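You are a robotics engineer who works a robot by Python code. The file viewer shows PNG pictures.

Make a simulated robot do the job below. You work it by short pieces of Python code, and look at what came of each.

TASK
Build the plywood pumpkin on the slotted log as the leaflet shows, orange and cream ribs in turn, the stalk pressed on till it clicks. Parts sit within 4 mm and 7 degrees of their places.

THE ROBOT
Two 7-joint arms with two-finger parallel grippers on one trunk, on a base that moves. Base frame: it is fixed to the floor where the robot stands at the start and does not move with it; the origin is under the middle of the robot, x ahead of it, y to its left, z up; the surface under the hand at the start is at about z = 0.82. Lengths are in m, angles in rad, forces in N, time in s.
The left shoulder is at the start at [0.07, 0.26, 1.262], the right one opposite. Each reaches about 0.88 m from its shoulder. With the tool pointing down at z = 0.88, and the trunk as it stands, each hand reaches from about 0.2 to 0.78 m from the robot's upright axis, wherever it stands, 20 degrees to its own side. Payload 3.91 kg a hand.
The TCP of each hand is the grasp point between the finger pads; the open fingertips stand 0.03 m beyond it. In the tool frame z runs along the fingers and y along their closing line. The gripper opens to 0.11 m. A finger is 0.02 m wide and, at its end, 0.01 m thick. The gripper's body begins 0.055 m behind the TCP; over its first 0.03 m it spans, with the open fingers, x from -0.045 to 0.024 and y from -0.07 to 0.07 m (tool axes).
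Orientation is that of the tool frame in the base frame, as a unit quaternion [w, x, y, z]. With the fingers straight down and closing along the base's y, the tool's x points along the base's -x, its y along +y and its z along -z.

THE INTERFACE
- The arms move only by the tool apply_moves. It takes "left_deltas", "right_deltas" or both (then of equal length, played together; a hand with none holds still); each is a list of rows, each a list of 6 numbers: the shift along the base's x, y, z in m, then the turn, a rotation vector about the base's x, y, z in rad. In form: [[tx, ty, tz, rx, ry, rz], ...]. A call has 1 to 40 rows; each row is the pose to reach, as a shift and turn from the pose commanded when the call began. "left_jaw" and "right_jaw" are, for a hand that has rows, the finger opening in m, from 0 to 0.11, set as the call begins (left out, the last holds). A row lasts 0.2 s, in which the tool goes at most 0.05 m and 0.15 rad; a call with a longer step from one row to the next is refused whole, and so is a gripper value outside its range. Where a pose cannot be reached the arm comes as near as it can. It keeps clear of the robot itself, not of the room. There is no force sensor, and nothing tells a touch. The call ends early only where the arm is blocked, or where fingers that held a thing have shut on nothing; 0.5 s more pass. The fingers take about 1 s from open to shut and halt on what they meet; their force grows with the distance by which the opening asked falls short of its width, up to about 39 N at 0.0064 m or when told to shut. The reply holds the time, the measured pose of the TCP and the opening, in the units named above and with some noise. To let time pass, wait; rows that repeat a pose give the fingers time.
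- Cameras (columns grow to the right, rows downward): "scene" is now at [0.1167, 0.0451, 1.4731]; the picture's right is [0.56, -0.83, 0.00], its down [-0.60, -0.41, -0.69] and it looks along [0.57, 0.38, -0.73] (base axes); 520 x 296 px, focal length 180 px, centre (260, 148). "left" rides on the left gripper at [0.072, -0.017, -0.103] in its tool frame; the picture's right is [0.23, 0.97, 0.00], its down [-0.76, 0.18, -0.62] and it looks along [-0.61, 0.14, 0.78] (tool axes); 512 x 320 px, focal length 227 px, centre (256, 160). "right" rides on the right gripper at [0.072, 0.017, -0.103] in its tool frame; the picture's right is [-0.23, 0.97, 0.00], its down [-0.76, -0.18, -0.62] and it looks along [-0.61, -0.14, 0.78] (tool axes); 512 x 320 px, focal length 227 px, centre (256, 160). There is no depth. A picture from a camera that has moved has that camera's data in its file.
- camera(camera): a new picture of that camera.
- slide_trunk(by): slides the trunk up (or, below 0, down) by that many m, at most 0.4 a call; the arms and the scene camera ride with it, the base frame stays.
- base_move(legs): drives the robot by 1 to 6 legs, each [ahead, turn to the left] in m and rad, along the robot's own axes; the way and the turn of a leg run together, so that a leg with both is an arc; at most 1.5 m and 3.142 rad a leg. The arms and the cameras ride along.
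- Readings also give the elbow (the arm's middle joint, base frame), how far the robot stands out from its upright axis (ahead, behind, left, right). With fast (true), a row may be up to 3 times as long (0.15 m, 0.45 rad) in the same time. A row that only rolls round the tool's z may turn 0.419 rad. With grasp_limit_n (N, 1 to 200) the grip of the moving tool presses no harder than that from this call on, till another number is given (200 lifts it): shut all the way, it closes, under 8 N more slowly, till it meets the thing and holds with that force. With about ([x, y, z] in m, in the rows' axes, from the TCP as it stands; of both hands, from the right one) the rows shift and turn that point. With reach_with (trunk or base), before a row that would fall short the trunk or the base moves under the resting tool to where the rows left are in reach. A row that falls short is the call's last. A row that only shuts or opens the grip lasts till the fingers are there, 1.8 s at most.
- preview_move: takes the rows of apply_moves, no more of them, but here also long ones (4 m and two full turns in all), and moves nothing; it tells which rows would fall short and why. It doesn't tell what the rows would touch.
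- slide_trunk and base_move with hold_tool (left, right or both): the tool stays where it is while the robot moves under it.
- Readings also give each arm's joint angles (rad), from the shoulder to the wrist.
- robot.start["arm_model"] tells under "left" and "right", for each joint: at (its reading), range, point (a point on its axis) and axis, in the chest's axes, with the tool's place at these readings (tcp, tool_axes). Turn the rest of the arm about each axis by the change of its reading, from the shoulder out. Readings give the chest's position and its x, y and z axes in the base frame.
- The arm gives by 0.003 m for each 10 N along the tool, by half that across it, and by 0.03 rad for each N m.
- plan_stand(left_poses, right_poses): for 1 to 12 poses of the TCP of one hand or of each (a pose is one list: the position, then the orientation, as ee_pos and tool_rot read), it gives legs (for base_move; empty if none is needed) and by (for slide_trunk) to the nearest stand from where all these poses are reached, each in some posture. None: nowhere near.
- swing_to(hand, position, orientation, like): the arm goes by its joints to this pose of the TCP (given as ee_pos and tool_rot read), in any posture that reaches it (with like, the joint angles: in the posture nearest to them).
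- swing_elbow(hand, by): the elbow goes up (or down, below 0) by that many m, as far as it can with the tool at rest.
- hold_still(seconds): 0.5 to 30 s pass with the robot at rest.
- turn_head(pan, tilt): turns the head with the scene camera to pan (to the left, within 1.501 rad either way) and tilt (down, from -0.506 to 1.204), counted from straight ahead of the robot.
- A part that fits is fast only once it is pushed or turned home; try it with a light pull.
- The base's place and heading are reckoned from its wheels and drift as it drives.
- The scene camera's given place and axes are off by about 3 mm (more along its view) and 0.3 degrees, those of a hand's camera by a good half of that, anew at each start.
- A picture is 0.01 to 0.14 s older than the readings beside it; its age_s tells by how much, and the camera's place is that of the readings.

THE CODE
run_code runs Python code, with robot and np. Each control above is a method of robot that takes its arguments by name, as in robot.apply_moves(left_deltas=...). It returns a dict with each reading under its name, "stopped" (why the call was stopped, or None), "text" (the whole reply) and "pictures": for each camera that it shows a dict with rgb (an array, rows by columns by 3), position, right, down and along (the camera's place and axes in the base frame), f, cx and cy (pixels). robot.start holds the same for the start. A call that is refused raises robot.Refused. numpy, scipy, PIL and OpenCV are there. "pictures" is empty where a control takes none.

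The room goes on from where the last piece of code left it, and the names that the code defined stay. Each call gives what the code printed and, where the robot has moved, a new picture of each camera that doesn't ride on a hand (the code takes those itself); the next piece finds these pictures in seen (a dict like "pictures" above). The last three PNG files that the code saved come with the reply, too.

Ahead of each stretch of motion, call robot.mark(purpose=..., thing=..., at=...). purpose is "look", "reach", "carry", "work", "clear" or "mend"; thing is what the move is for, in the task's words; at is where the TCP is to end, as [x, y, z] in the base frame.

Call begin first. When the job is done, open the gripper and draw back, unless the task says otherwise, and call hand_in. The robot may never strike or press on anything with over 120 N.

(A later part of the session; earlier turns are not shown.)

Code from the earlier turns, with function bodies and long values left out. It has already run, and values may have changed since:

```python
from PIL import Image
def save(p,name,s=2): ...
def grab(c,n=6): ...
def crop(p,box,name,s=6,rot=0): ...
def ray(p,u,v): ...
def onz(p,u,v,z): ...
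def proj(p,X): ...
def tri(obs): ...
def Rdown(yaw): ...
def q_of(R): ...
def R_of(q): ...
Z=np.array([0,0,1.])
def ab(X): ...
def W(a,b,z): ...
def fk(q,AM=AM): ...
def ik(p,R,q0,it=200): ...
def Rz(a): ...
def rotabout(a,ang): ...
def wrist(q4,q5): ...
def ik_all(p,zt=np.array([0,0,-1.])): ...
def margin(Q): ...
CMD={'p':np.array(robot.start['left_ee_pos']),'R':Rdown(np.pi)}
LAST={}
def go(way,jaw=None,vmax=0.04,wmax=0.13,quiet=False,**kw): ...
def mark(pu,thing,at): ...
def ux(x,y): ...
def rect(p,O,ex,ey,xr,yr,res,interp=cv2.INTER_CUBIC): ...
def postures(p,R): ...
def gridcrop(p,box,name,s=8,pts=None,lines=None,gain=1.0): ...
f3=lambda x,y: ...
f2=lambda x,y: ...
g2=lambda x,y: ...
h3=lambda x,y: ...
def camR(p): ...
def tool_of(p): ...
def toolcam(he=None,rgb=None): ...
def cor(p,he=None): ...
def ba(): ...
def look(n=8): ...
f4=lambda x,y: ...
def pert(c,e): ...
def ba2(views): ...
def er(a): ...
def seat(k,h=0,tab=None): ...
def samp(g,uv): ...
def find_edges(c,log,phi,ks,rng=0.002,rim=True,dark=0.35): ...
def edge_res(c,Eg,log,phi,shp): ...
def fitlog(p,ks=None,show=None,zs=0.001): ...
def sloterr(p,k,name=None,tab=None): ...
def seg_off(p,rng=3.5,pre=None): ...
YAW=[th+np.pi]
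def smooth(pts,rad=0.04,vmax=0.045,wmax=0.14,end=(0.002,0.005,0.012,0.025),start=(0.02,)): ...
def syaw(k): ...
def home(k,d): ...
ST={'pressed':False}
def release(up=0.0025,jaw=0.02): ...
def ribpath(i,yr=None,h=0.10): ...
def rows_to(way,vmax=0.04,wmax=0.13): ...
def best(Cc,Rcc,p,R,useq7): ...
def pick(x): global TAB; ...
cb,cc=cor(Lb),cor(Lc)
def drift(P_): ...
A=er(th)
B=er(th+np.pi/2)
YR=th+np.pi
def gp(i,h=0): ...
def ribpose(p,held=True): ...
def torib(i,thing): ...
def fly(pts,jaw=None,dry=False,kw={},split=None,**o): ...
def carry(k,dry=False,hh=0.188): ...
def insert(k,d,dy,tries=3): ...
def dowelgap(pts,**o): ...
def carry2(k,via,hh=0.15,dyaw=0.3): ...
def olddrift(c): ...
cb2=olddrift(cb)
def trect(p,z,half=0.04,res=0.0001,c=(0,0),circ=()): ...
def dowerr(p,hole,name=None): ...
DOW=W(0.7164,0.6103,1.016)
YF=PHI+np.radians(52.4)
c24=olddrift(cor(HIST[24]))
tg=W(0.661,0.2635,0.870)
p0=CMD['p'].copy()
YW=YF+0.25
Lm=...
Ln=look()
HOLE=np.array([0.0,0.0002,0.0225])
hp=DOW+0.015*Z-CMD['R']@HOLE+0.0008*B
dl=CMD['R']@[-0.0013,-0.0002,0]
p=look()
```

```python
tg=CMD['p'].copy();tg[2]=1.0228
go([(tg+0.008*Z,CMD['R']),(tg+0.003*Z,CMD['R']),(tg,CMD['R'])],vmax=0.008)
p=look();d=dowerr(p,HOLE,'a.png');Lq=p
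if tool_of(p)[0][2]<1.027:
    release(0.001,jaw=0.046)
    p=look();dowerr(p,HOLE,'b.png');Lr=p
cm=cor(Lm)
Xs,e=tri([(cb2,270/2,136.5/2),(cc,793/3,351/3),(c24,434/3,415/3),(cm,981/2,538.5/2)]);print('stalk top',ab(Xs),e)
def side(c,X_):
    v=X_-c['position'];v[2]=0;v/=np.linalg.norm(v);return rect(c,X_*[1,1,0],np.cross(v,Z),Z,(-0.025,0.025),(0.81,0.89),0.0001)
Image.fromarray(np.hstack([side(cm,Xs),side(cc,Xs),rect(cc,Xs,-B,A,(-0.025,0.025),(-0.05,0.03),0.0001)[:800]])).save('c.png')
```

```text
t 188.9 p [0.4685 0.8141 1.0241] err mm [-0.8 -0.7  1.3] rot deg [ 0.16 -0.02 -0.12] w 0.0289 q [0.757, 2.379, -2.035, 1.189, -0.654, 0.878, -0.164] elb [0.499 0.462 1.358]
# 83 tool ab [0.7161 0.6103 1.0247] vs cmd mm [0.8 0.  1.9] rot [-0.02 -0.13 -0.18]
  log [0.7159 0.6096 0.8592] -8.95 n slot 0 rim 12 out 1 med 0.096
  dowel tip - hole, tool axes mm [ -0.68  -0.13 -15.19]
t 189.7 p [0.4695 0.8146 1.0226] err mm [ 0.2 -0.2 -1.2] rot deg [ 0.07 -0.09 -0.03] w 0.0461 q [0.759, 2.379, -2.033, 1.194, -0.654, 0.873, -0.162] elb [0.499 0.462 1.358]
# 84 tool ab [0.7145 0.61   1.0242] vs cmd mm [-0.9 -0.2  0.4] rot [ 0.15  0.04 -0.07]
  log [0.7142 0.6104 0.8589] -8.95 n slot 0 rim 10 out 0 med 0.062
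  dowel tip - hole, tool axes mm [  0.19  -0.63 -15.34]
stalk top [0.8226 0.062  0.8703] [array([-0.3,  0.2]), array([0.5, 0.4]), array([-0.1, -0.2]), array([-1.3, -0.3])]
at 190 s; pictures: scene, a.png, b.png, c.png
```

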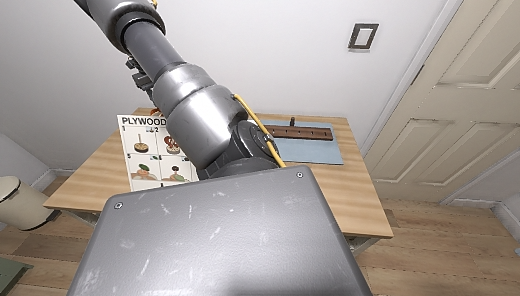

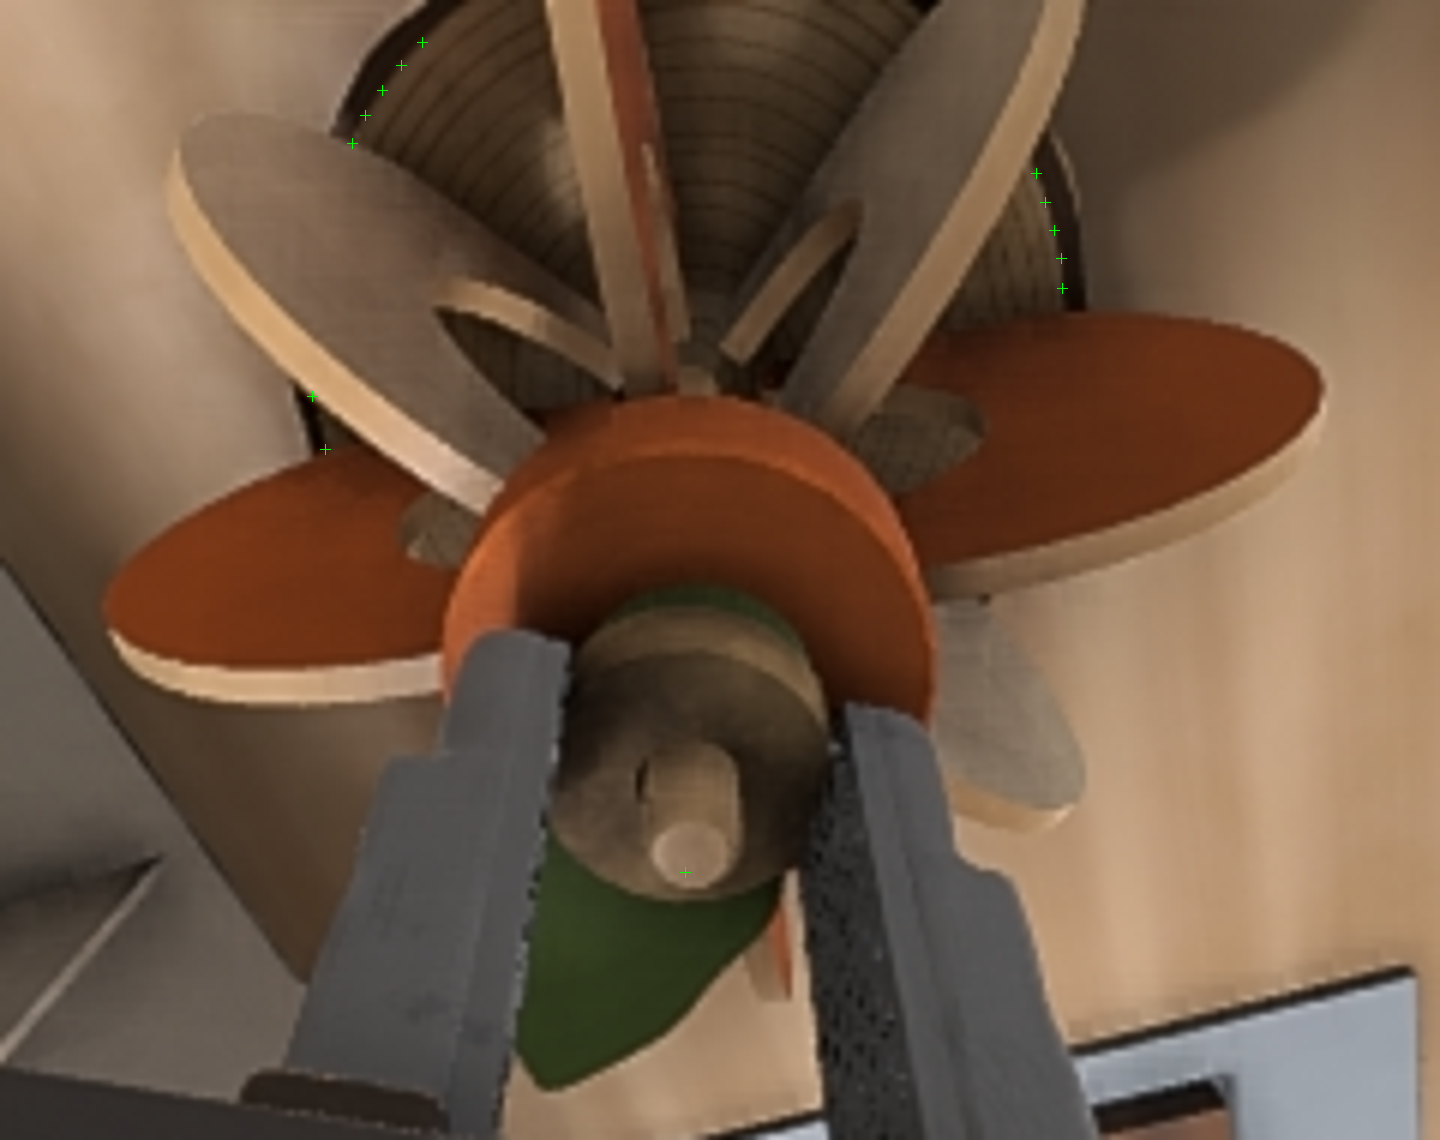

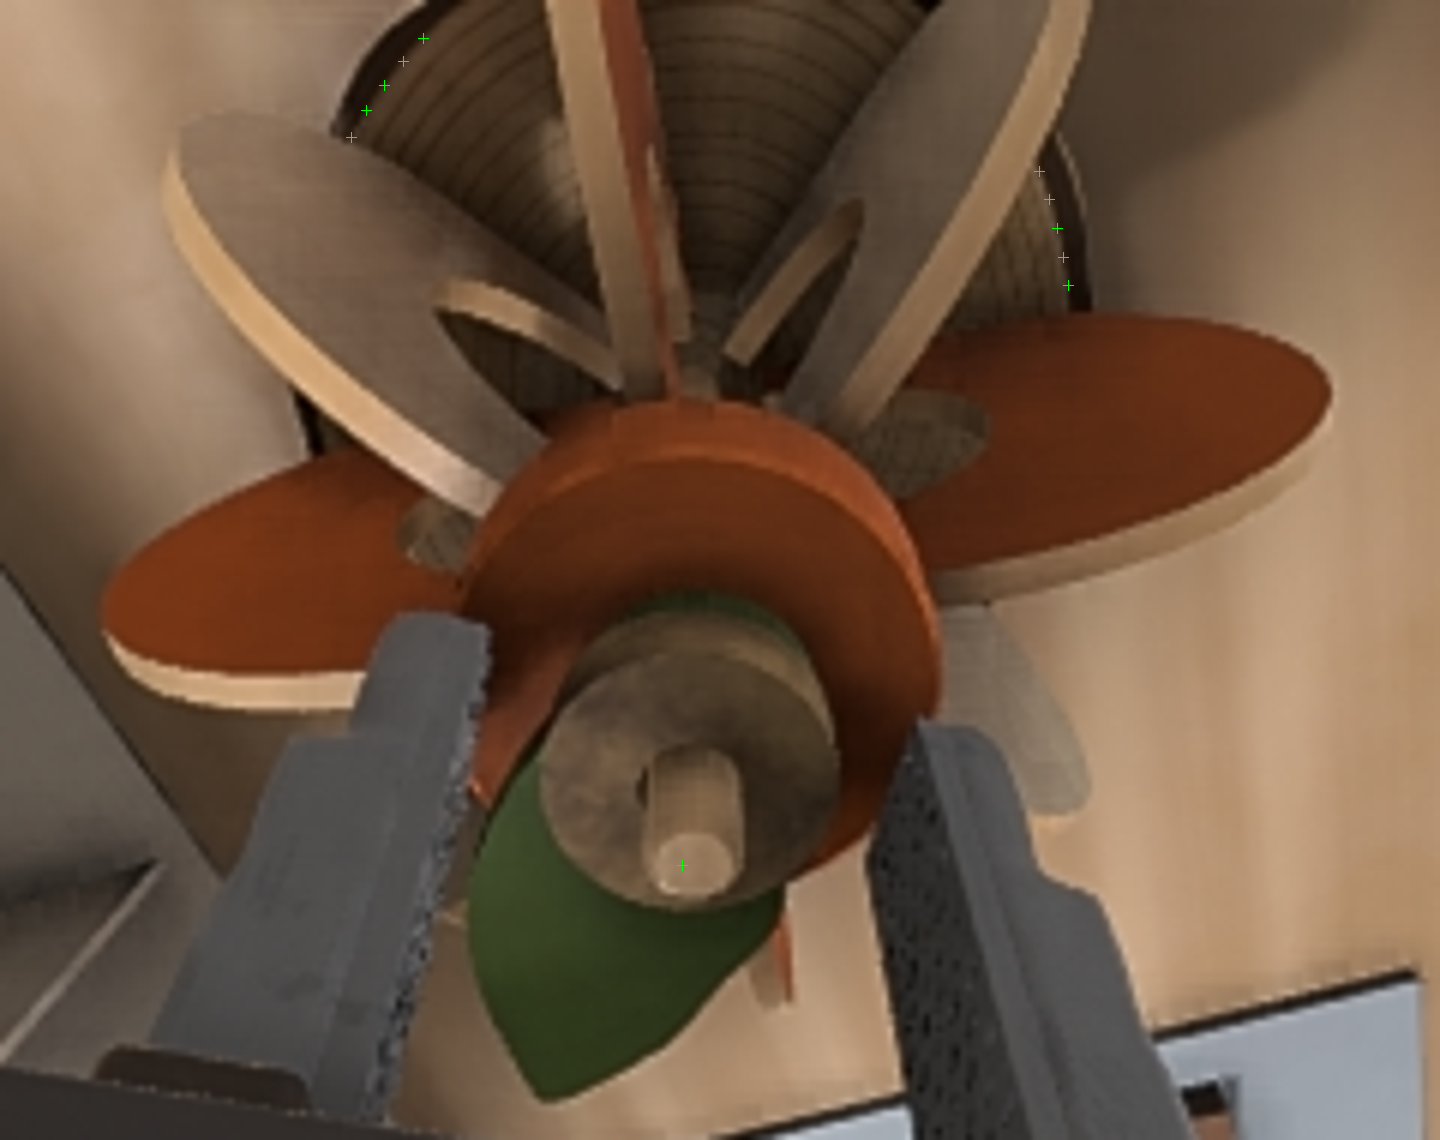

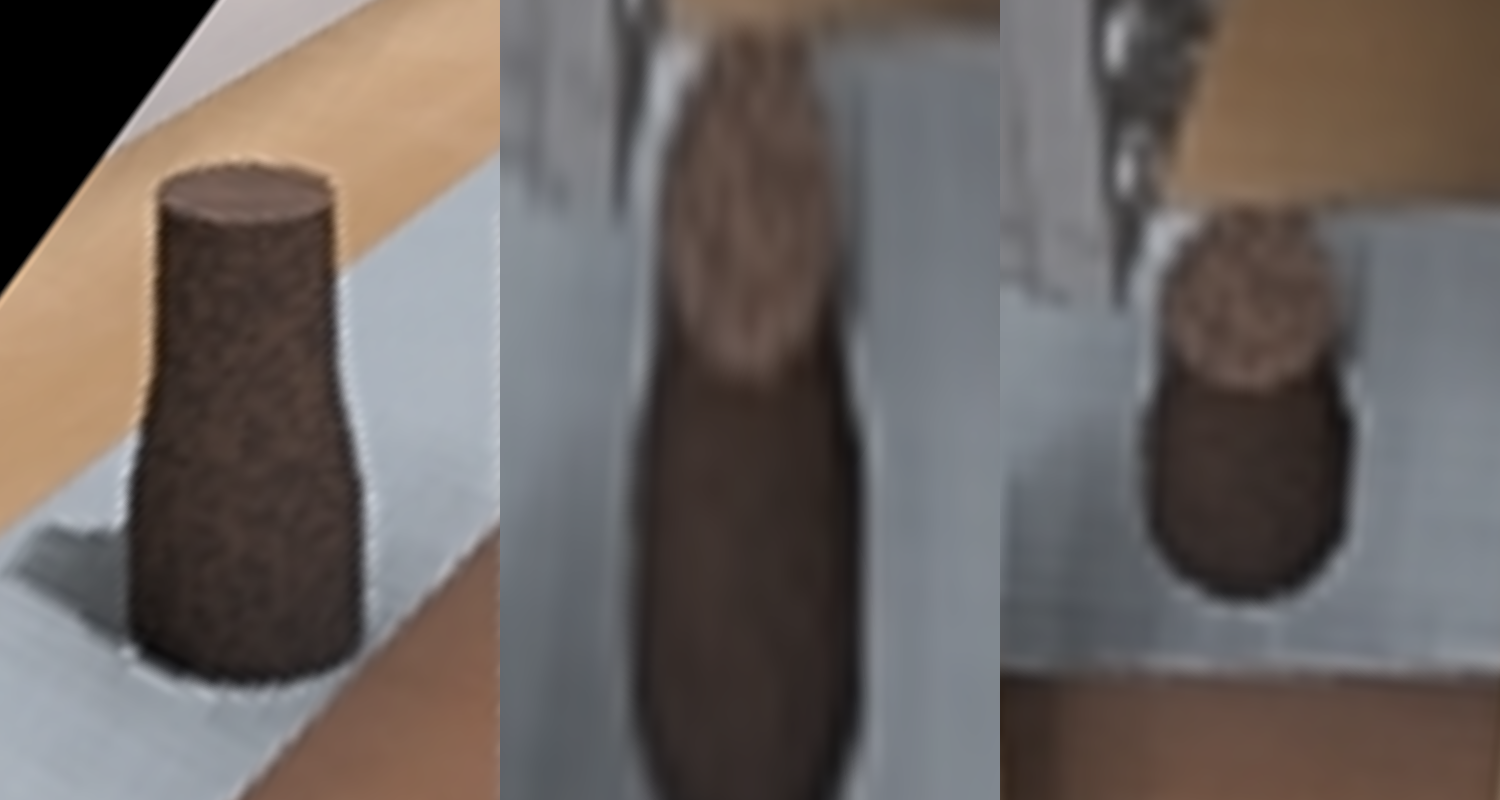

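```python
ST['thing']='stalk';YS=YR-0.25
tg=W(0.8226,0.0635,0.8835);p0=CMD['p'].copy();p0[2]=1.08
mark('reach','stalk',tg)
if fly([(p0,YAW[0]),(W(0.75,0.42,1.07),YAW[0]+0.65),(tg+0.075*Z,YS),(tg,YS)],end=(0.004,0.012,0.025),rad=0.03):
    Ls=look();save(Ls,'a.png',2);zt=tool_of(Ls)[0][2]-0.8705;print(zt)
    Image.fromarray(np.hstack([trect(Ls,z_,0.03,0.000075,circ=(r_,)) for z_,r_ in ((zt,0.00875),(zt+0.043,0.01175))])).save('b.png')
```

```text
19 rows: every row is in reach
t 193.8 p [0.753  0.3351 0.8815] err mm [-0.7 -0.6 -2. ] rot deg [ 0.    0.   -0.23] w 0.0461 q [-0.73, 1.874, 0.091, 1.255, -0.993, 0.41, 2.543] elb [0.654 0.211 1.248]
# 85 tool ab [0.8221 0.0627 0.8829] vs cmd mm [-0.5 -0.8 -0.6] rot [-0.01  0.22 -0.33]
0.012416609006008161
at 194 s; pictures: scene, a.png, b.png
```

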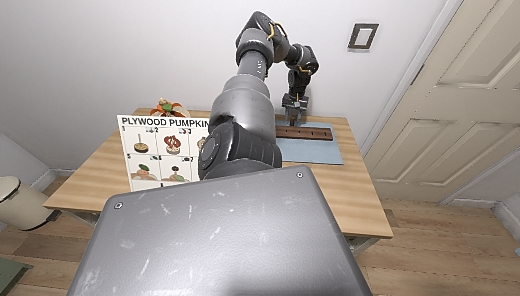

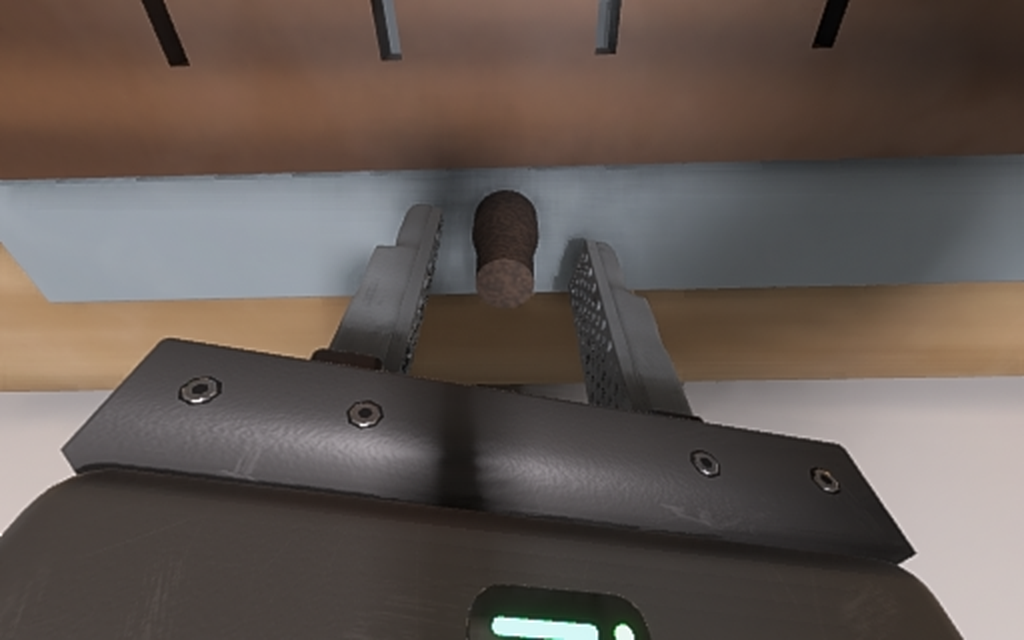

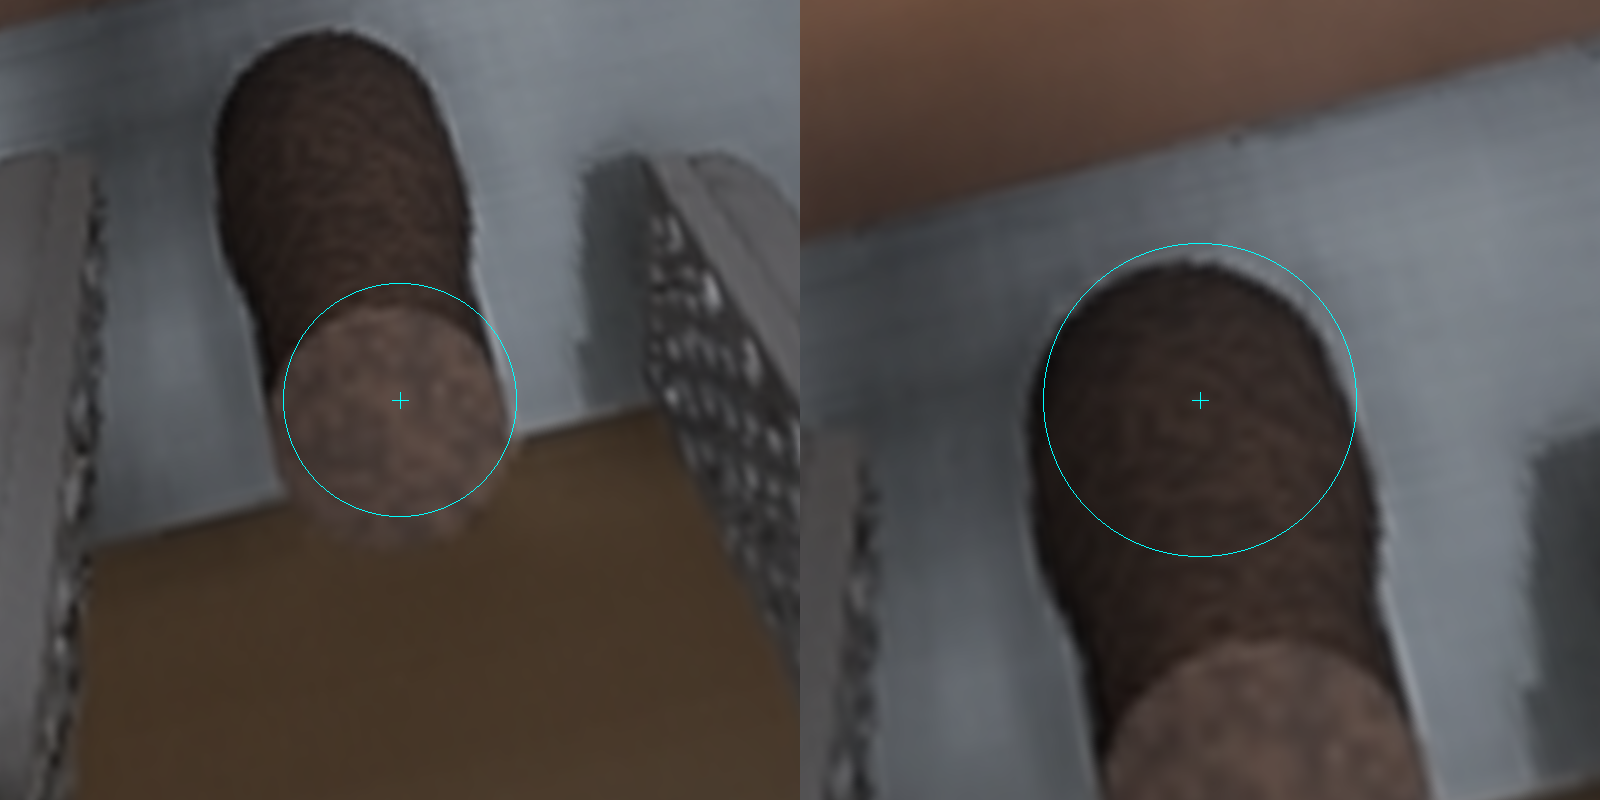

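```python
go([(CMD['p']+CMD['R']@[-0.0012,-0.0007,0.0005],CMD['R'])],jaw=0.0,grasp_limit_n=200)
Lt=look()
assert 0.013<LAST['left_gripper_width']<0.024
HOLE=np.array([-0.0005,0.0001,0.055]);hp=DOW+0.042*Z-CMD['R']@HOLE+0.0008*B
mark('carry','stalk',DOW+0.04*Z)
if fly([(CMD['p']+0.06*Z,YS),(W(0.745,0.44,1.11),YS),(hp+0.008*Z,YS),(hp,YS)],start=(0.008,0.016,0.03),rad=0.04):
    p=look();d=dowerr(p,HOLE,'a.png');Lu=p
    Image.fromarray(np.vstack([np.hstack([trect(q,z_,0.02,0.00008,circ=(r_,)) for z_,r_ in ((0.012,0.009),(0.055,0.01175),(0.098,0.00375))]) for q in (Lt,Lu)])).save('b.png')
```

```text
t 195.0 p [0.7547 0.3353 0.8828] err mm [-0.2  0.2 -0.2] rot deg [-0.12  0.11 -0.23] w 0.02 q [-0.745, 1.88, 0.096, 1.244, -0.986, 0.422, 2.543] elb [0.652 0.206 1.246]
# 86 tool ab [0.8233 0.0618 0.8826] vs cmd mm [-0.3 -0.8 -0.4] rot [ 0.01  0.18 -0.21]
20 rows: every row is in reach
t 199.3 p [0.4685 0.8152 1.1128] err mm [-1.  -0.6 -0.2] rot deg [-0.11 -0.01 -0.23] w 0.02 q [0.677, 2.391, -1.868, 0.984, -1.045, 1.031, 1.393] elb [0.5   0.447 1.377]
# 87 tool ab [0.715  0.6115 1.113 ] vs cmd mm [-0.9  0.3  0. ] rot [-0.09  0.14 -0.25]
  log [0.7153 0.609  0.8597] -8.95 n slot 0 rim 22 out 3 med 0.187
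  dowel tip - hole, tool axes mm [-0.64 -2.17 40.15]
at 199 s; pictures: scene, a.png, b.png
```

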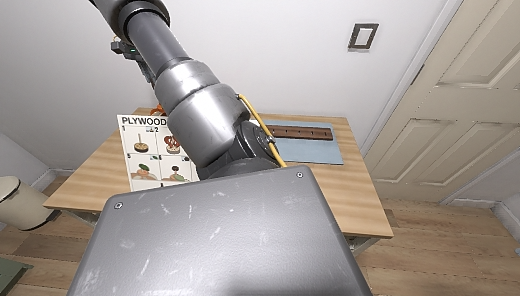

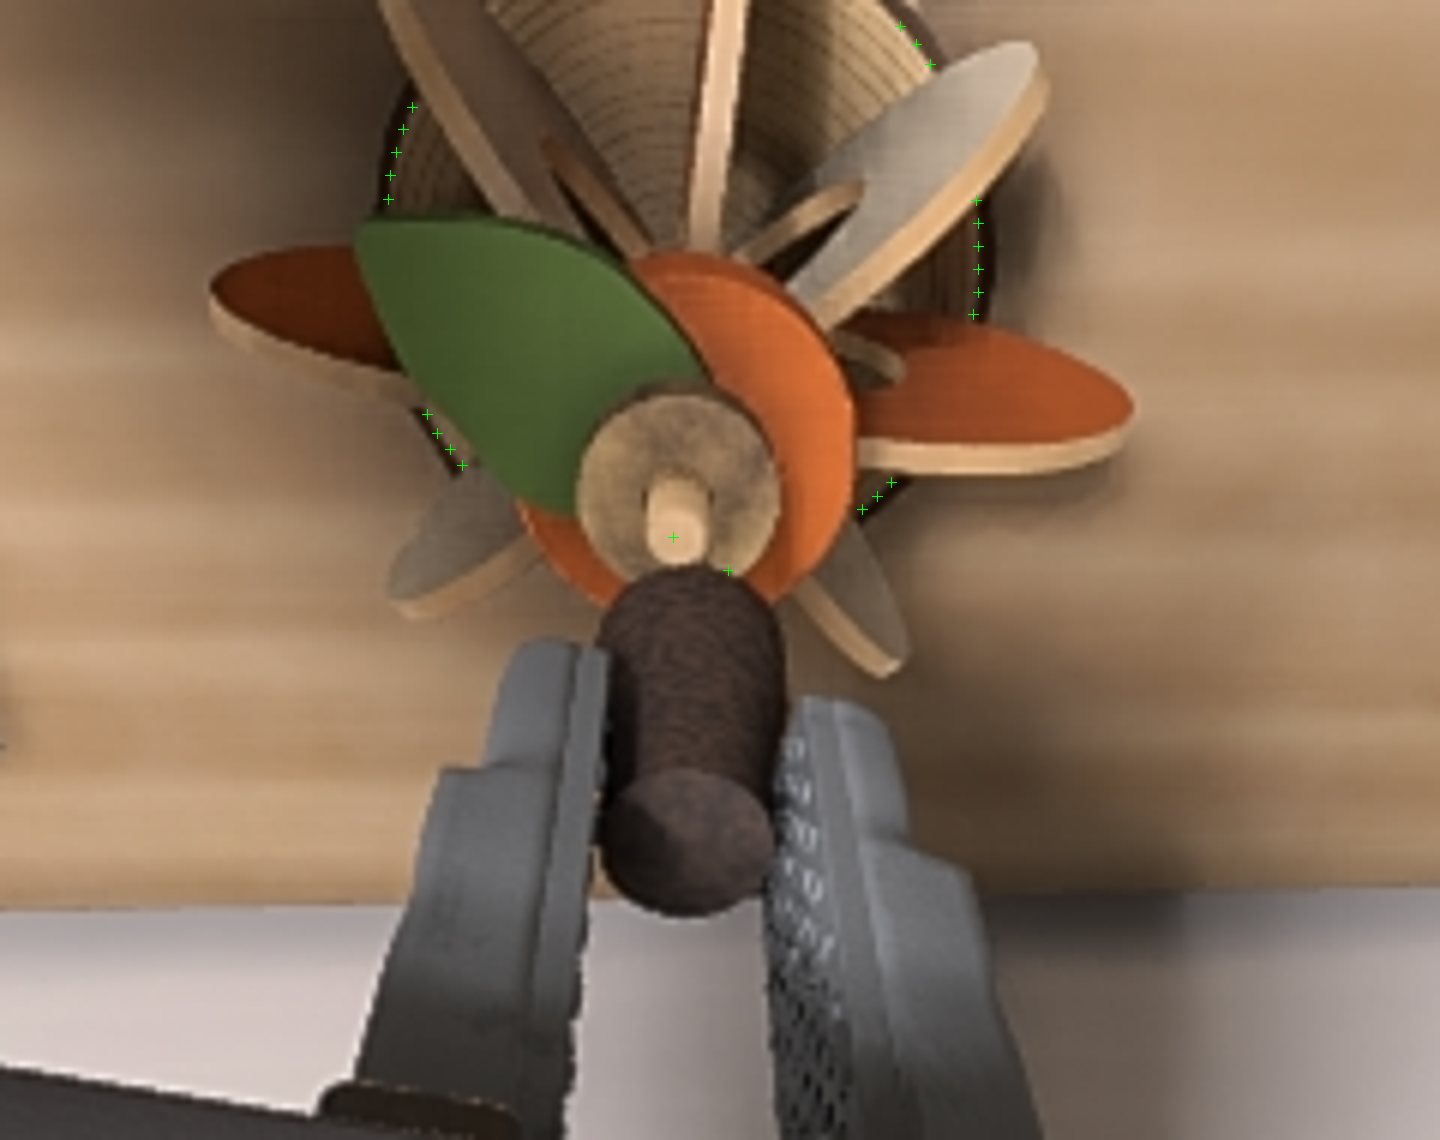

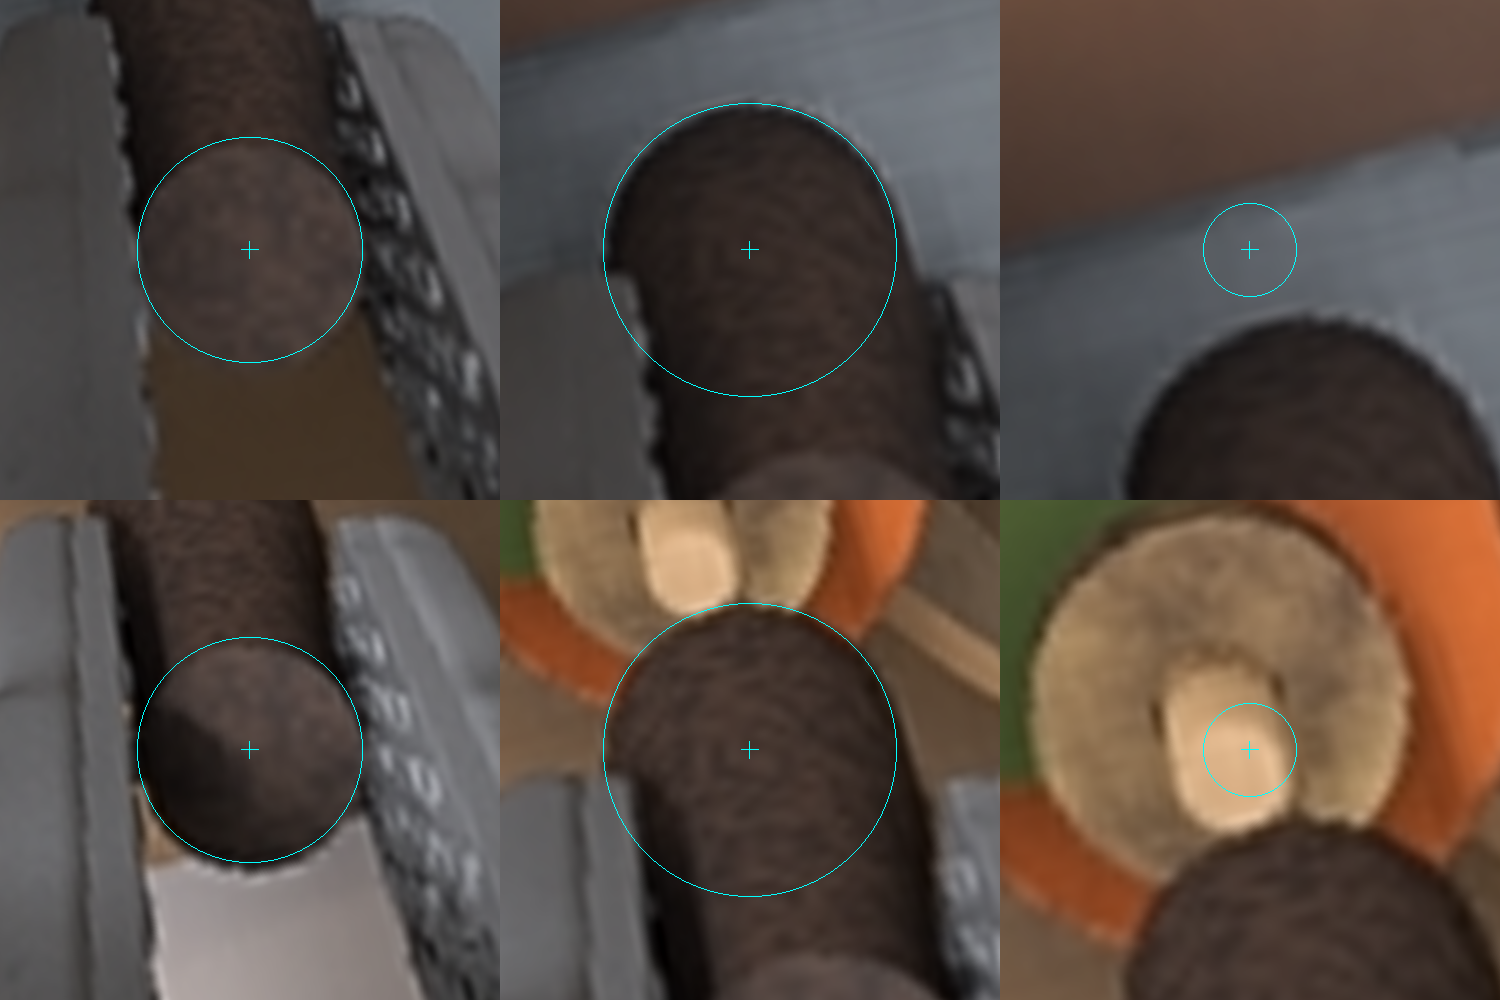

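```python
dl=CMD['R']@[-0.0011,-0.0011,0];P_=CMD['p']+dl
go([(P_-0.02*Z,CMD['R']),(P_-0.033*Z,CMD['R']),(P_-0.038*Z,CMD['R']),(P_-0.04*Z,CMD['R'])],vmax=0.025)
p=look();d=dowerr(p,HOLE,'a.png');Lv=p
Image.fromarray(np.hstack([trect(Lu,0.1125,0.035,0.00009,circ=(0.016,)),trect(Lv,0.0725,0.035,0.00009,circ=(0.016,))])).save('b.png')
```

```text
t 200.5 p [0.4699 0.8151 1.0712] err mm [-0.7  0.3 -1.8] rot deg [-0.12  0.11 -0.23] w 0.02 q [0.773, 2.386, -1.859, 1.037, -1.044, 0.909, 1.428] elb [0.5   0.463 1.358]
# 88 tool ab [0.717  0.6099 1.0717] vs cmd mm [ 0.3  0.1 -1.3] rot [ 0.08  0.18 -0.25]
  log [0.7155 0.6099 0.8587] -8.95 n slot 0 rim 15 out 1 med 0.051
  dowel tip - hole, tool axes mm [ 1.72 -0.49 -0.21]
at 201 s; pictures: scene, a.png, b.png
```

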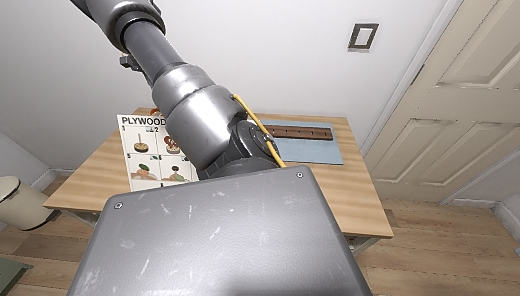

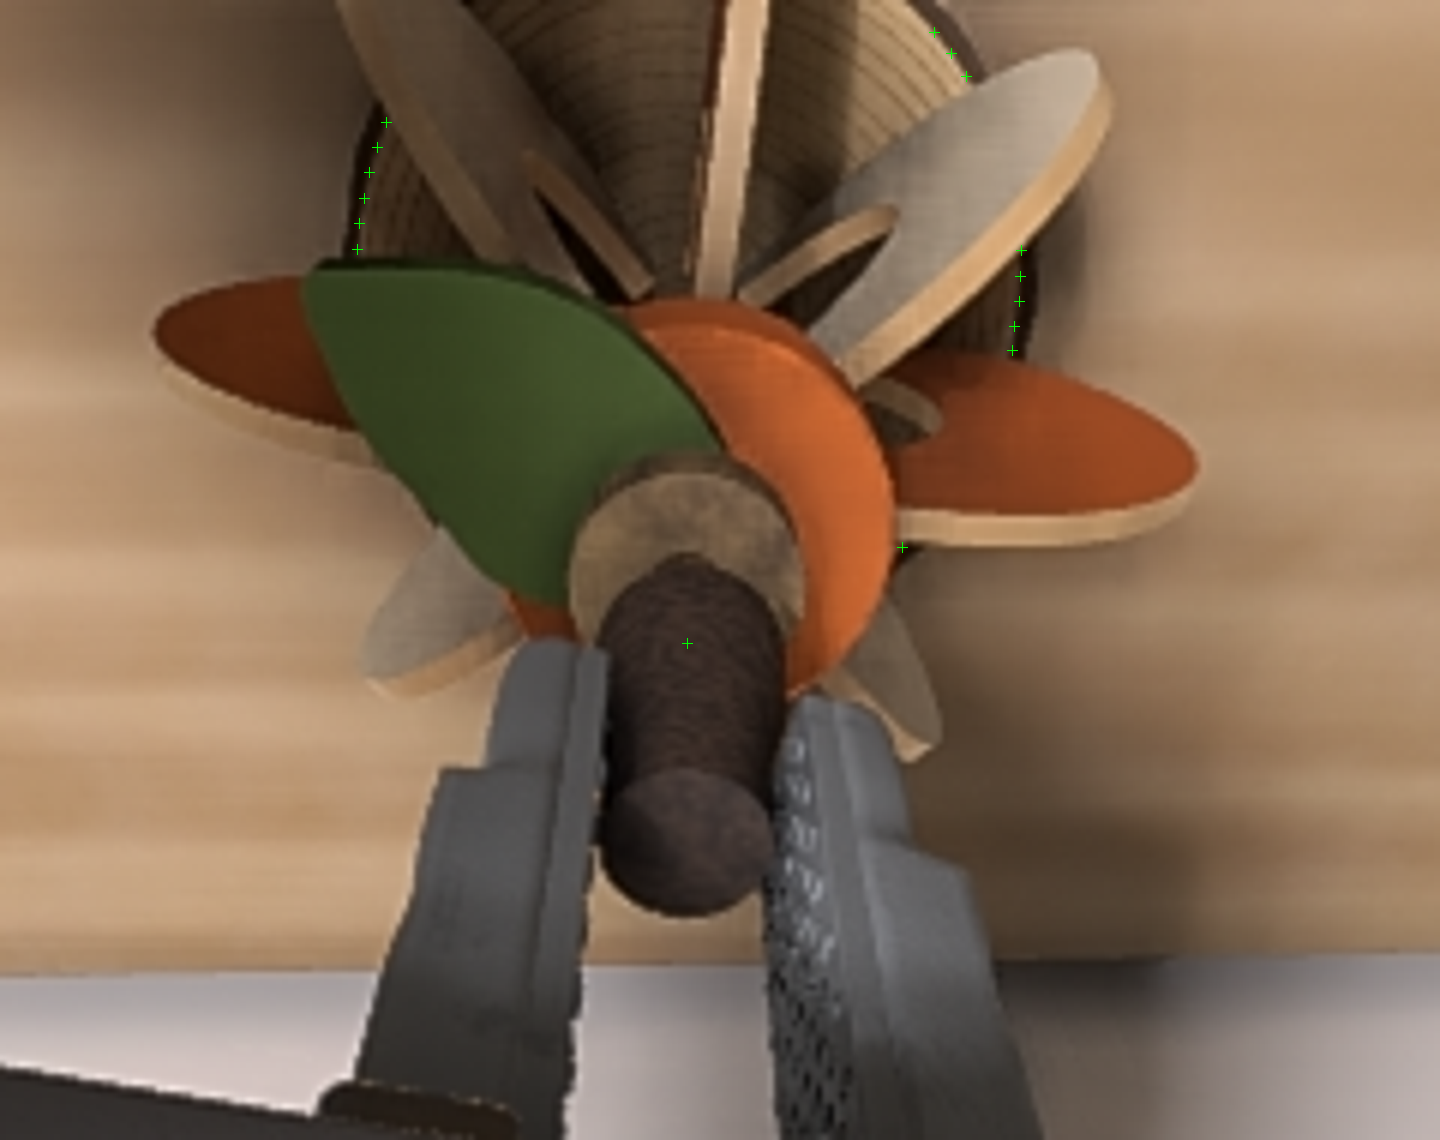

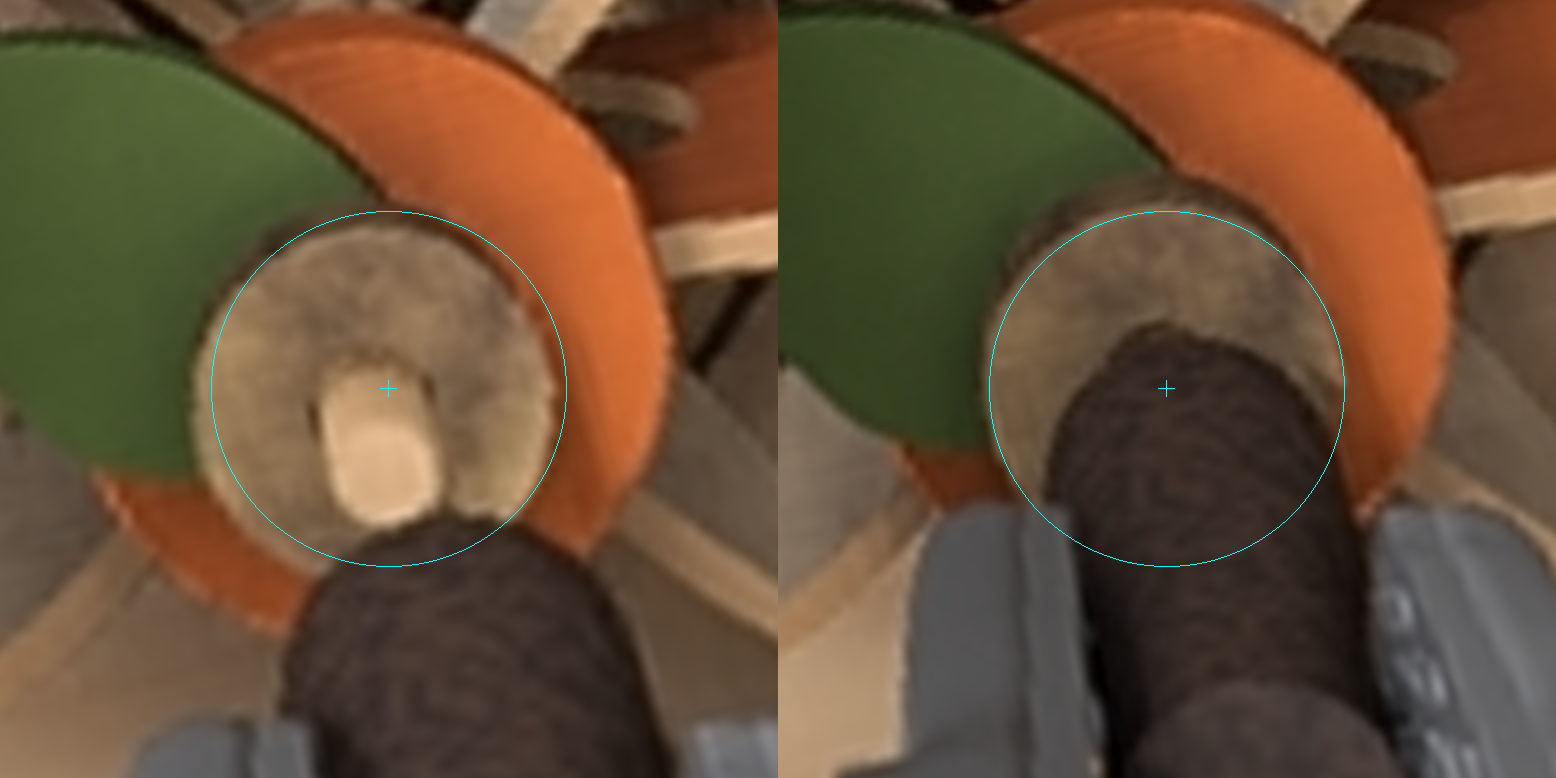

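```python
dl=CMD['R']@[0.0008,-0.0003,0];P_=CMD['p']+dl
go([(P_-0.0003*Z,CMD['R']),(P_-0.0015*Z,CMD['R']),(P_-0.0055*Z,CMD['R'])],vmax=0.002)
p=look();d=dowerr(p,HOLE,'a.png');Lw=p
Image.fromarray(np.hstack([trect(Lv,0.0712,0.035,0.00009,circ=(0.016,)),trect(Lw,tool_of(Lw)[0][2]-1.0005,0.035,0.00009,circ=(0.016,))])).save('b.png')
```

```text
t 201.8 p [0.4695 0.815  1.0675] err mm [-0.4  0.5  0. ] rot deg [-0.12  0.11 -0.23] w 0.02 q [0.787, 2.389, -1.857, 1.051, -1.044, 0.89, 1.433] elb [0.499 0.466 1.357]
# 89 tool ab [0.7161 0.6087 1.0664] vs cmd mm [ 0.2 -1.  -1.1] rot [-0.12  0.19 -0.37]
  log [0.7158 0.6085 0.8583] -8.95 n slot 0 rim 15 out 1 med 0.063
  dowel tip - hole, tool axes mm [ 0.63 -0.19 -5.13]
at 202 s; pictures: scene, a.png, b.png
```

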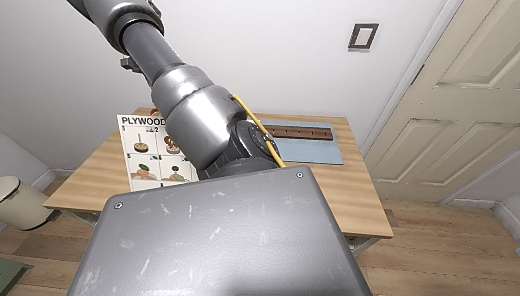

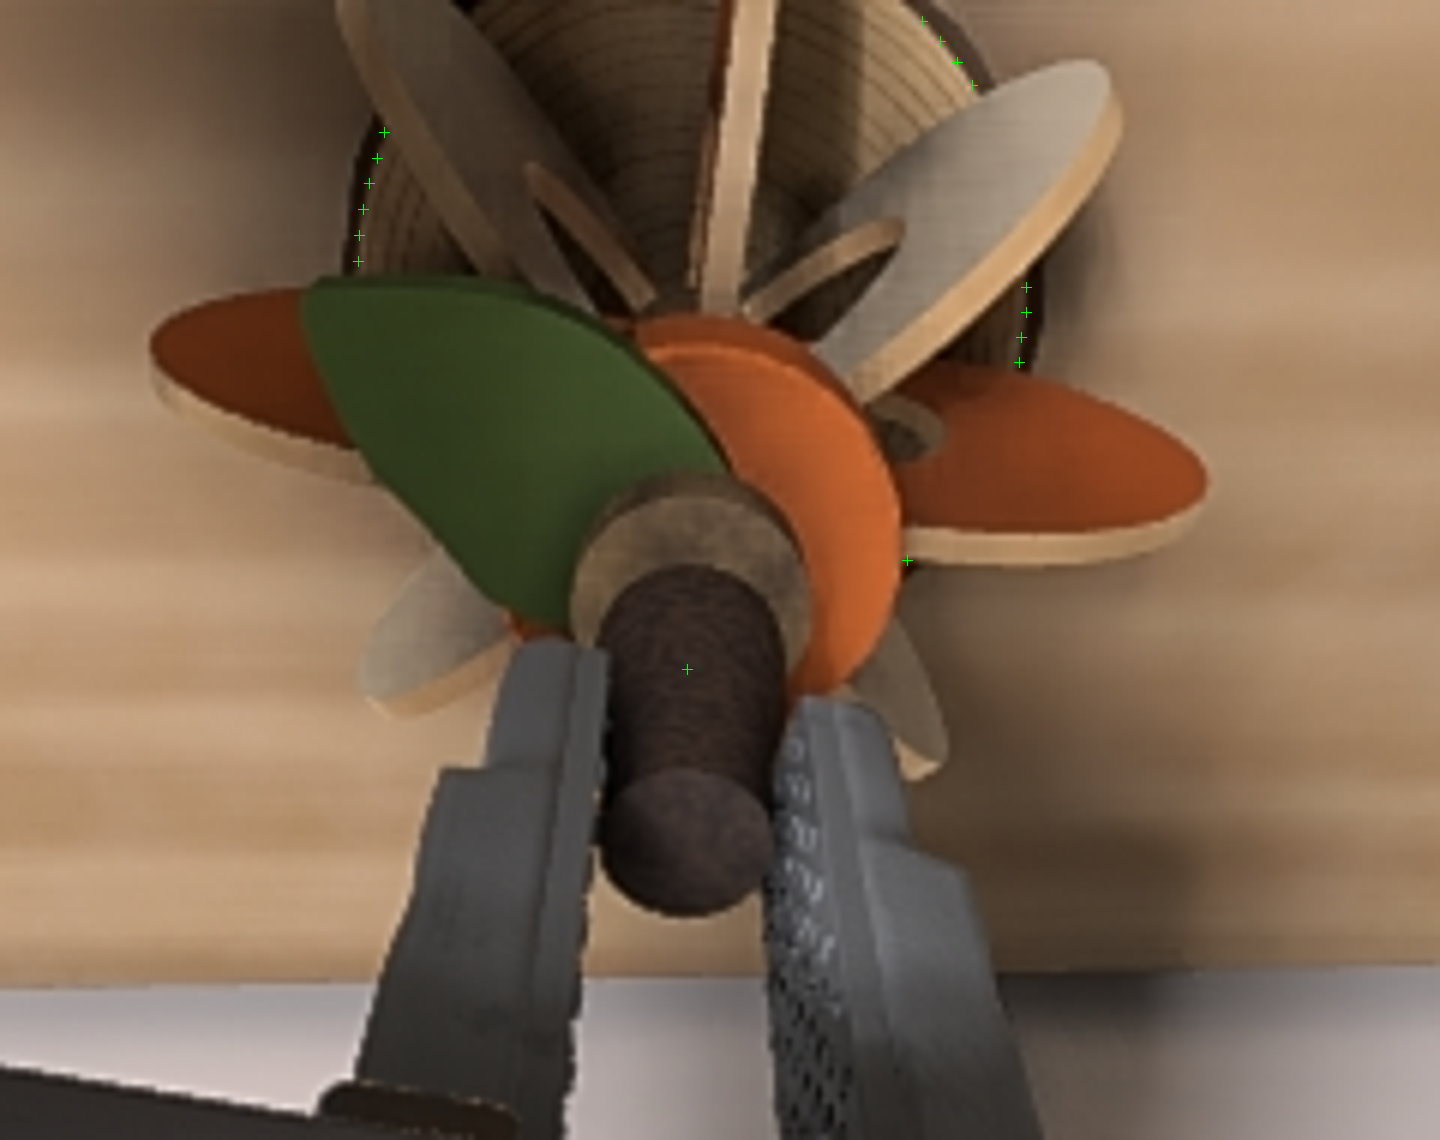

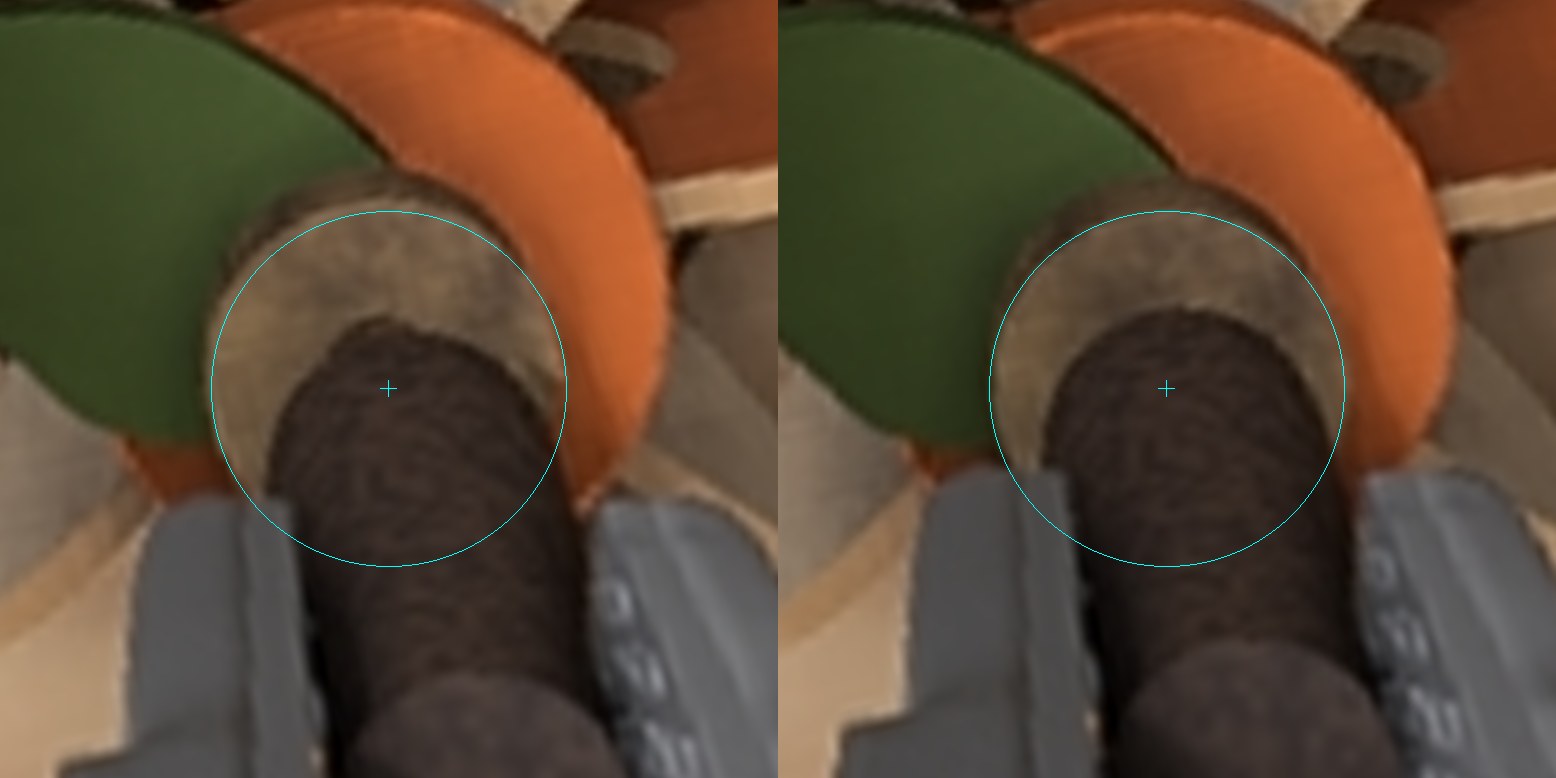

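```python
P_=CMD['p'].copy();P_[2]=1.048
mark('work','stalk',[P_[0],P_[1],1.0555])
go([(P_,CMD['R'])],vmax=0.004)
p=look();d=dowerr(p,HOLE,'a.png');Lx=p
Image.fromarray(np.hstack([trect(q,0.055,0.035,0.00009,circ=(0.016,0.01175)) for q in (Lw,Lx)])).save('b.png')
```

```text
t 203.1 p [0.4697 0.8148 1.0578] err mm [-0.2  0.3  9.8] rot deg [ 0.59 -0.32 -0.34] w 0.0197 q [0.82, 2.389, -1.857, 1.065, -1.038, 0.846, 1.447] elb [0.497 0.467 1.348]
# 90 tool ab [0.7159 0.609  1.0568] vs cmd mm [ 0.  -0.7  8.8] rot [ 0.32 -0.34 -0.24]
  log [0.716  0.6087 0.8586] -8.95 n slot 0 rim 12 out 1 med 0.069
  dowel tip - hole, tool axes mm [  0.5   -0.61 -14.98]
at 203 s; pictures: scene, a.png, b.png
```

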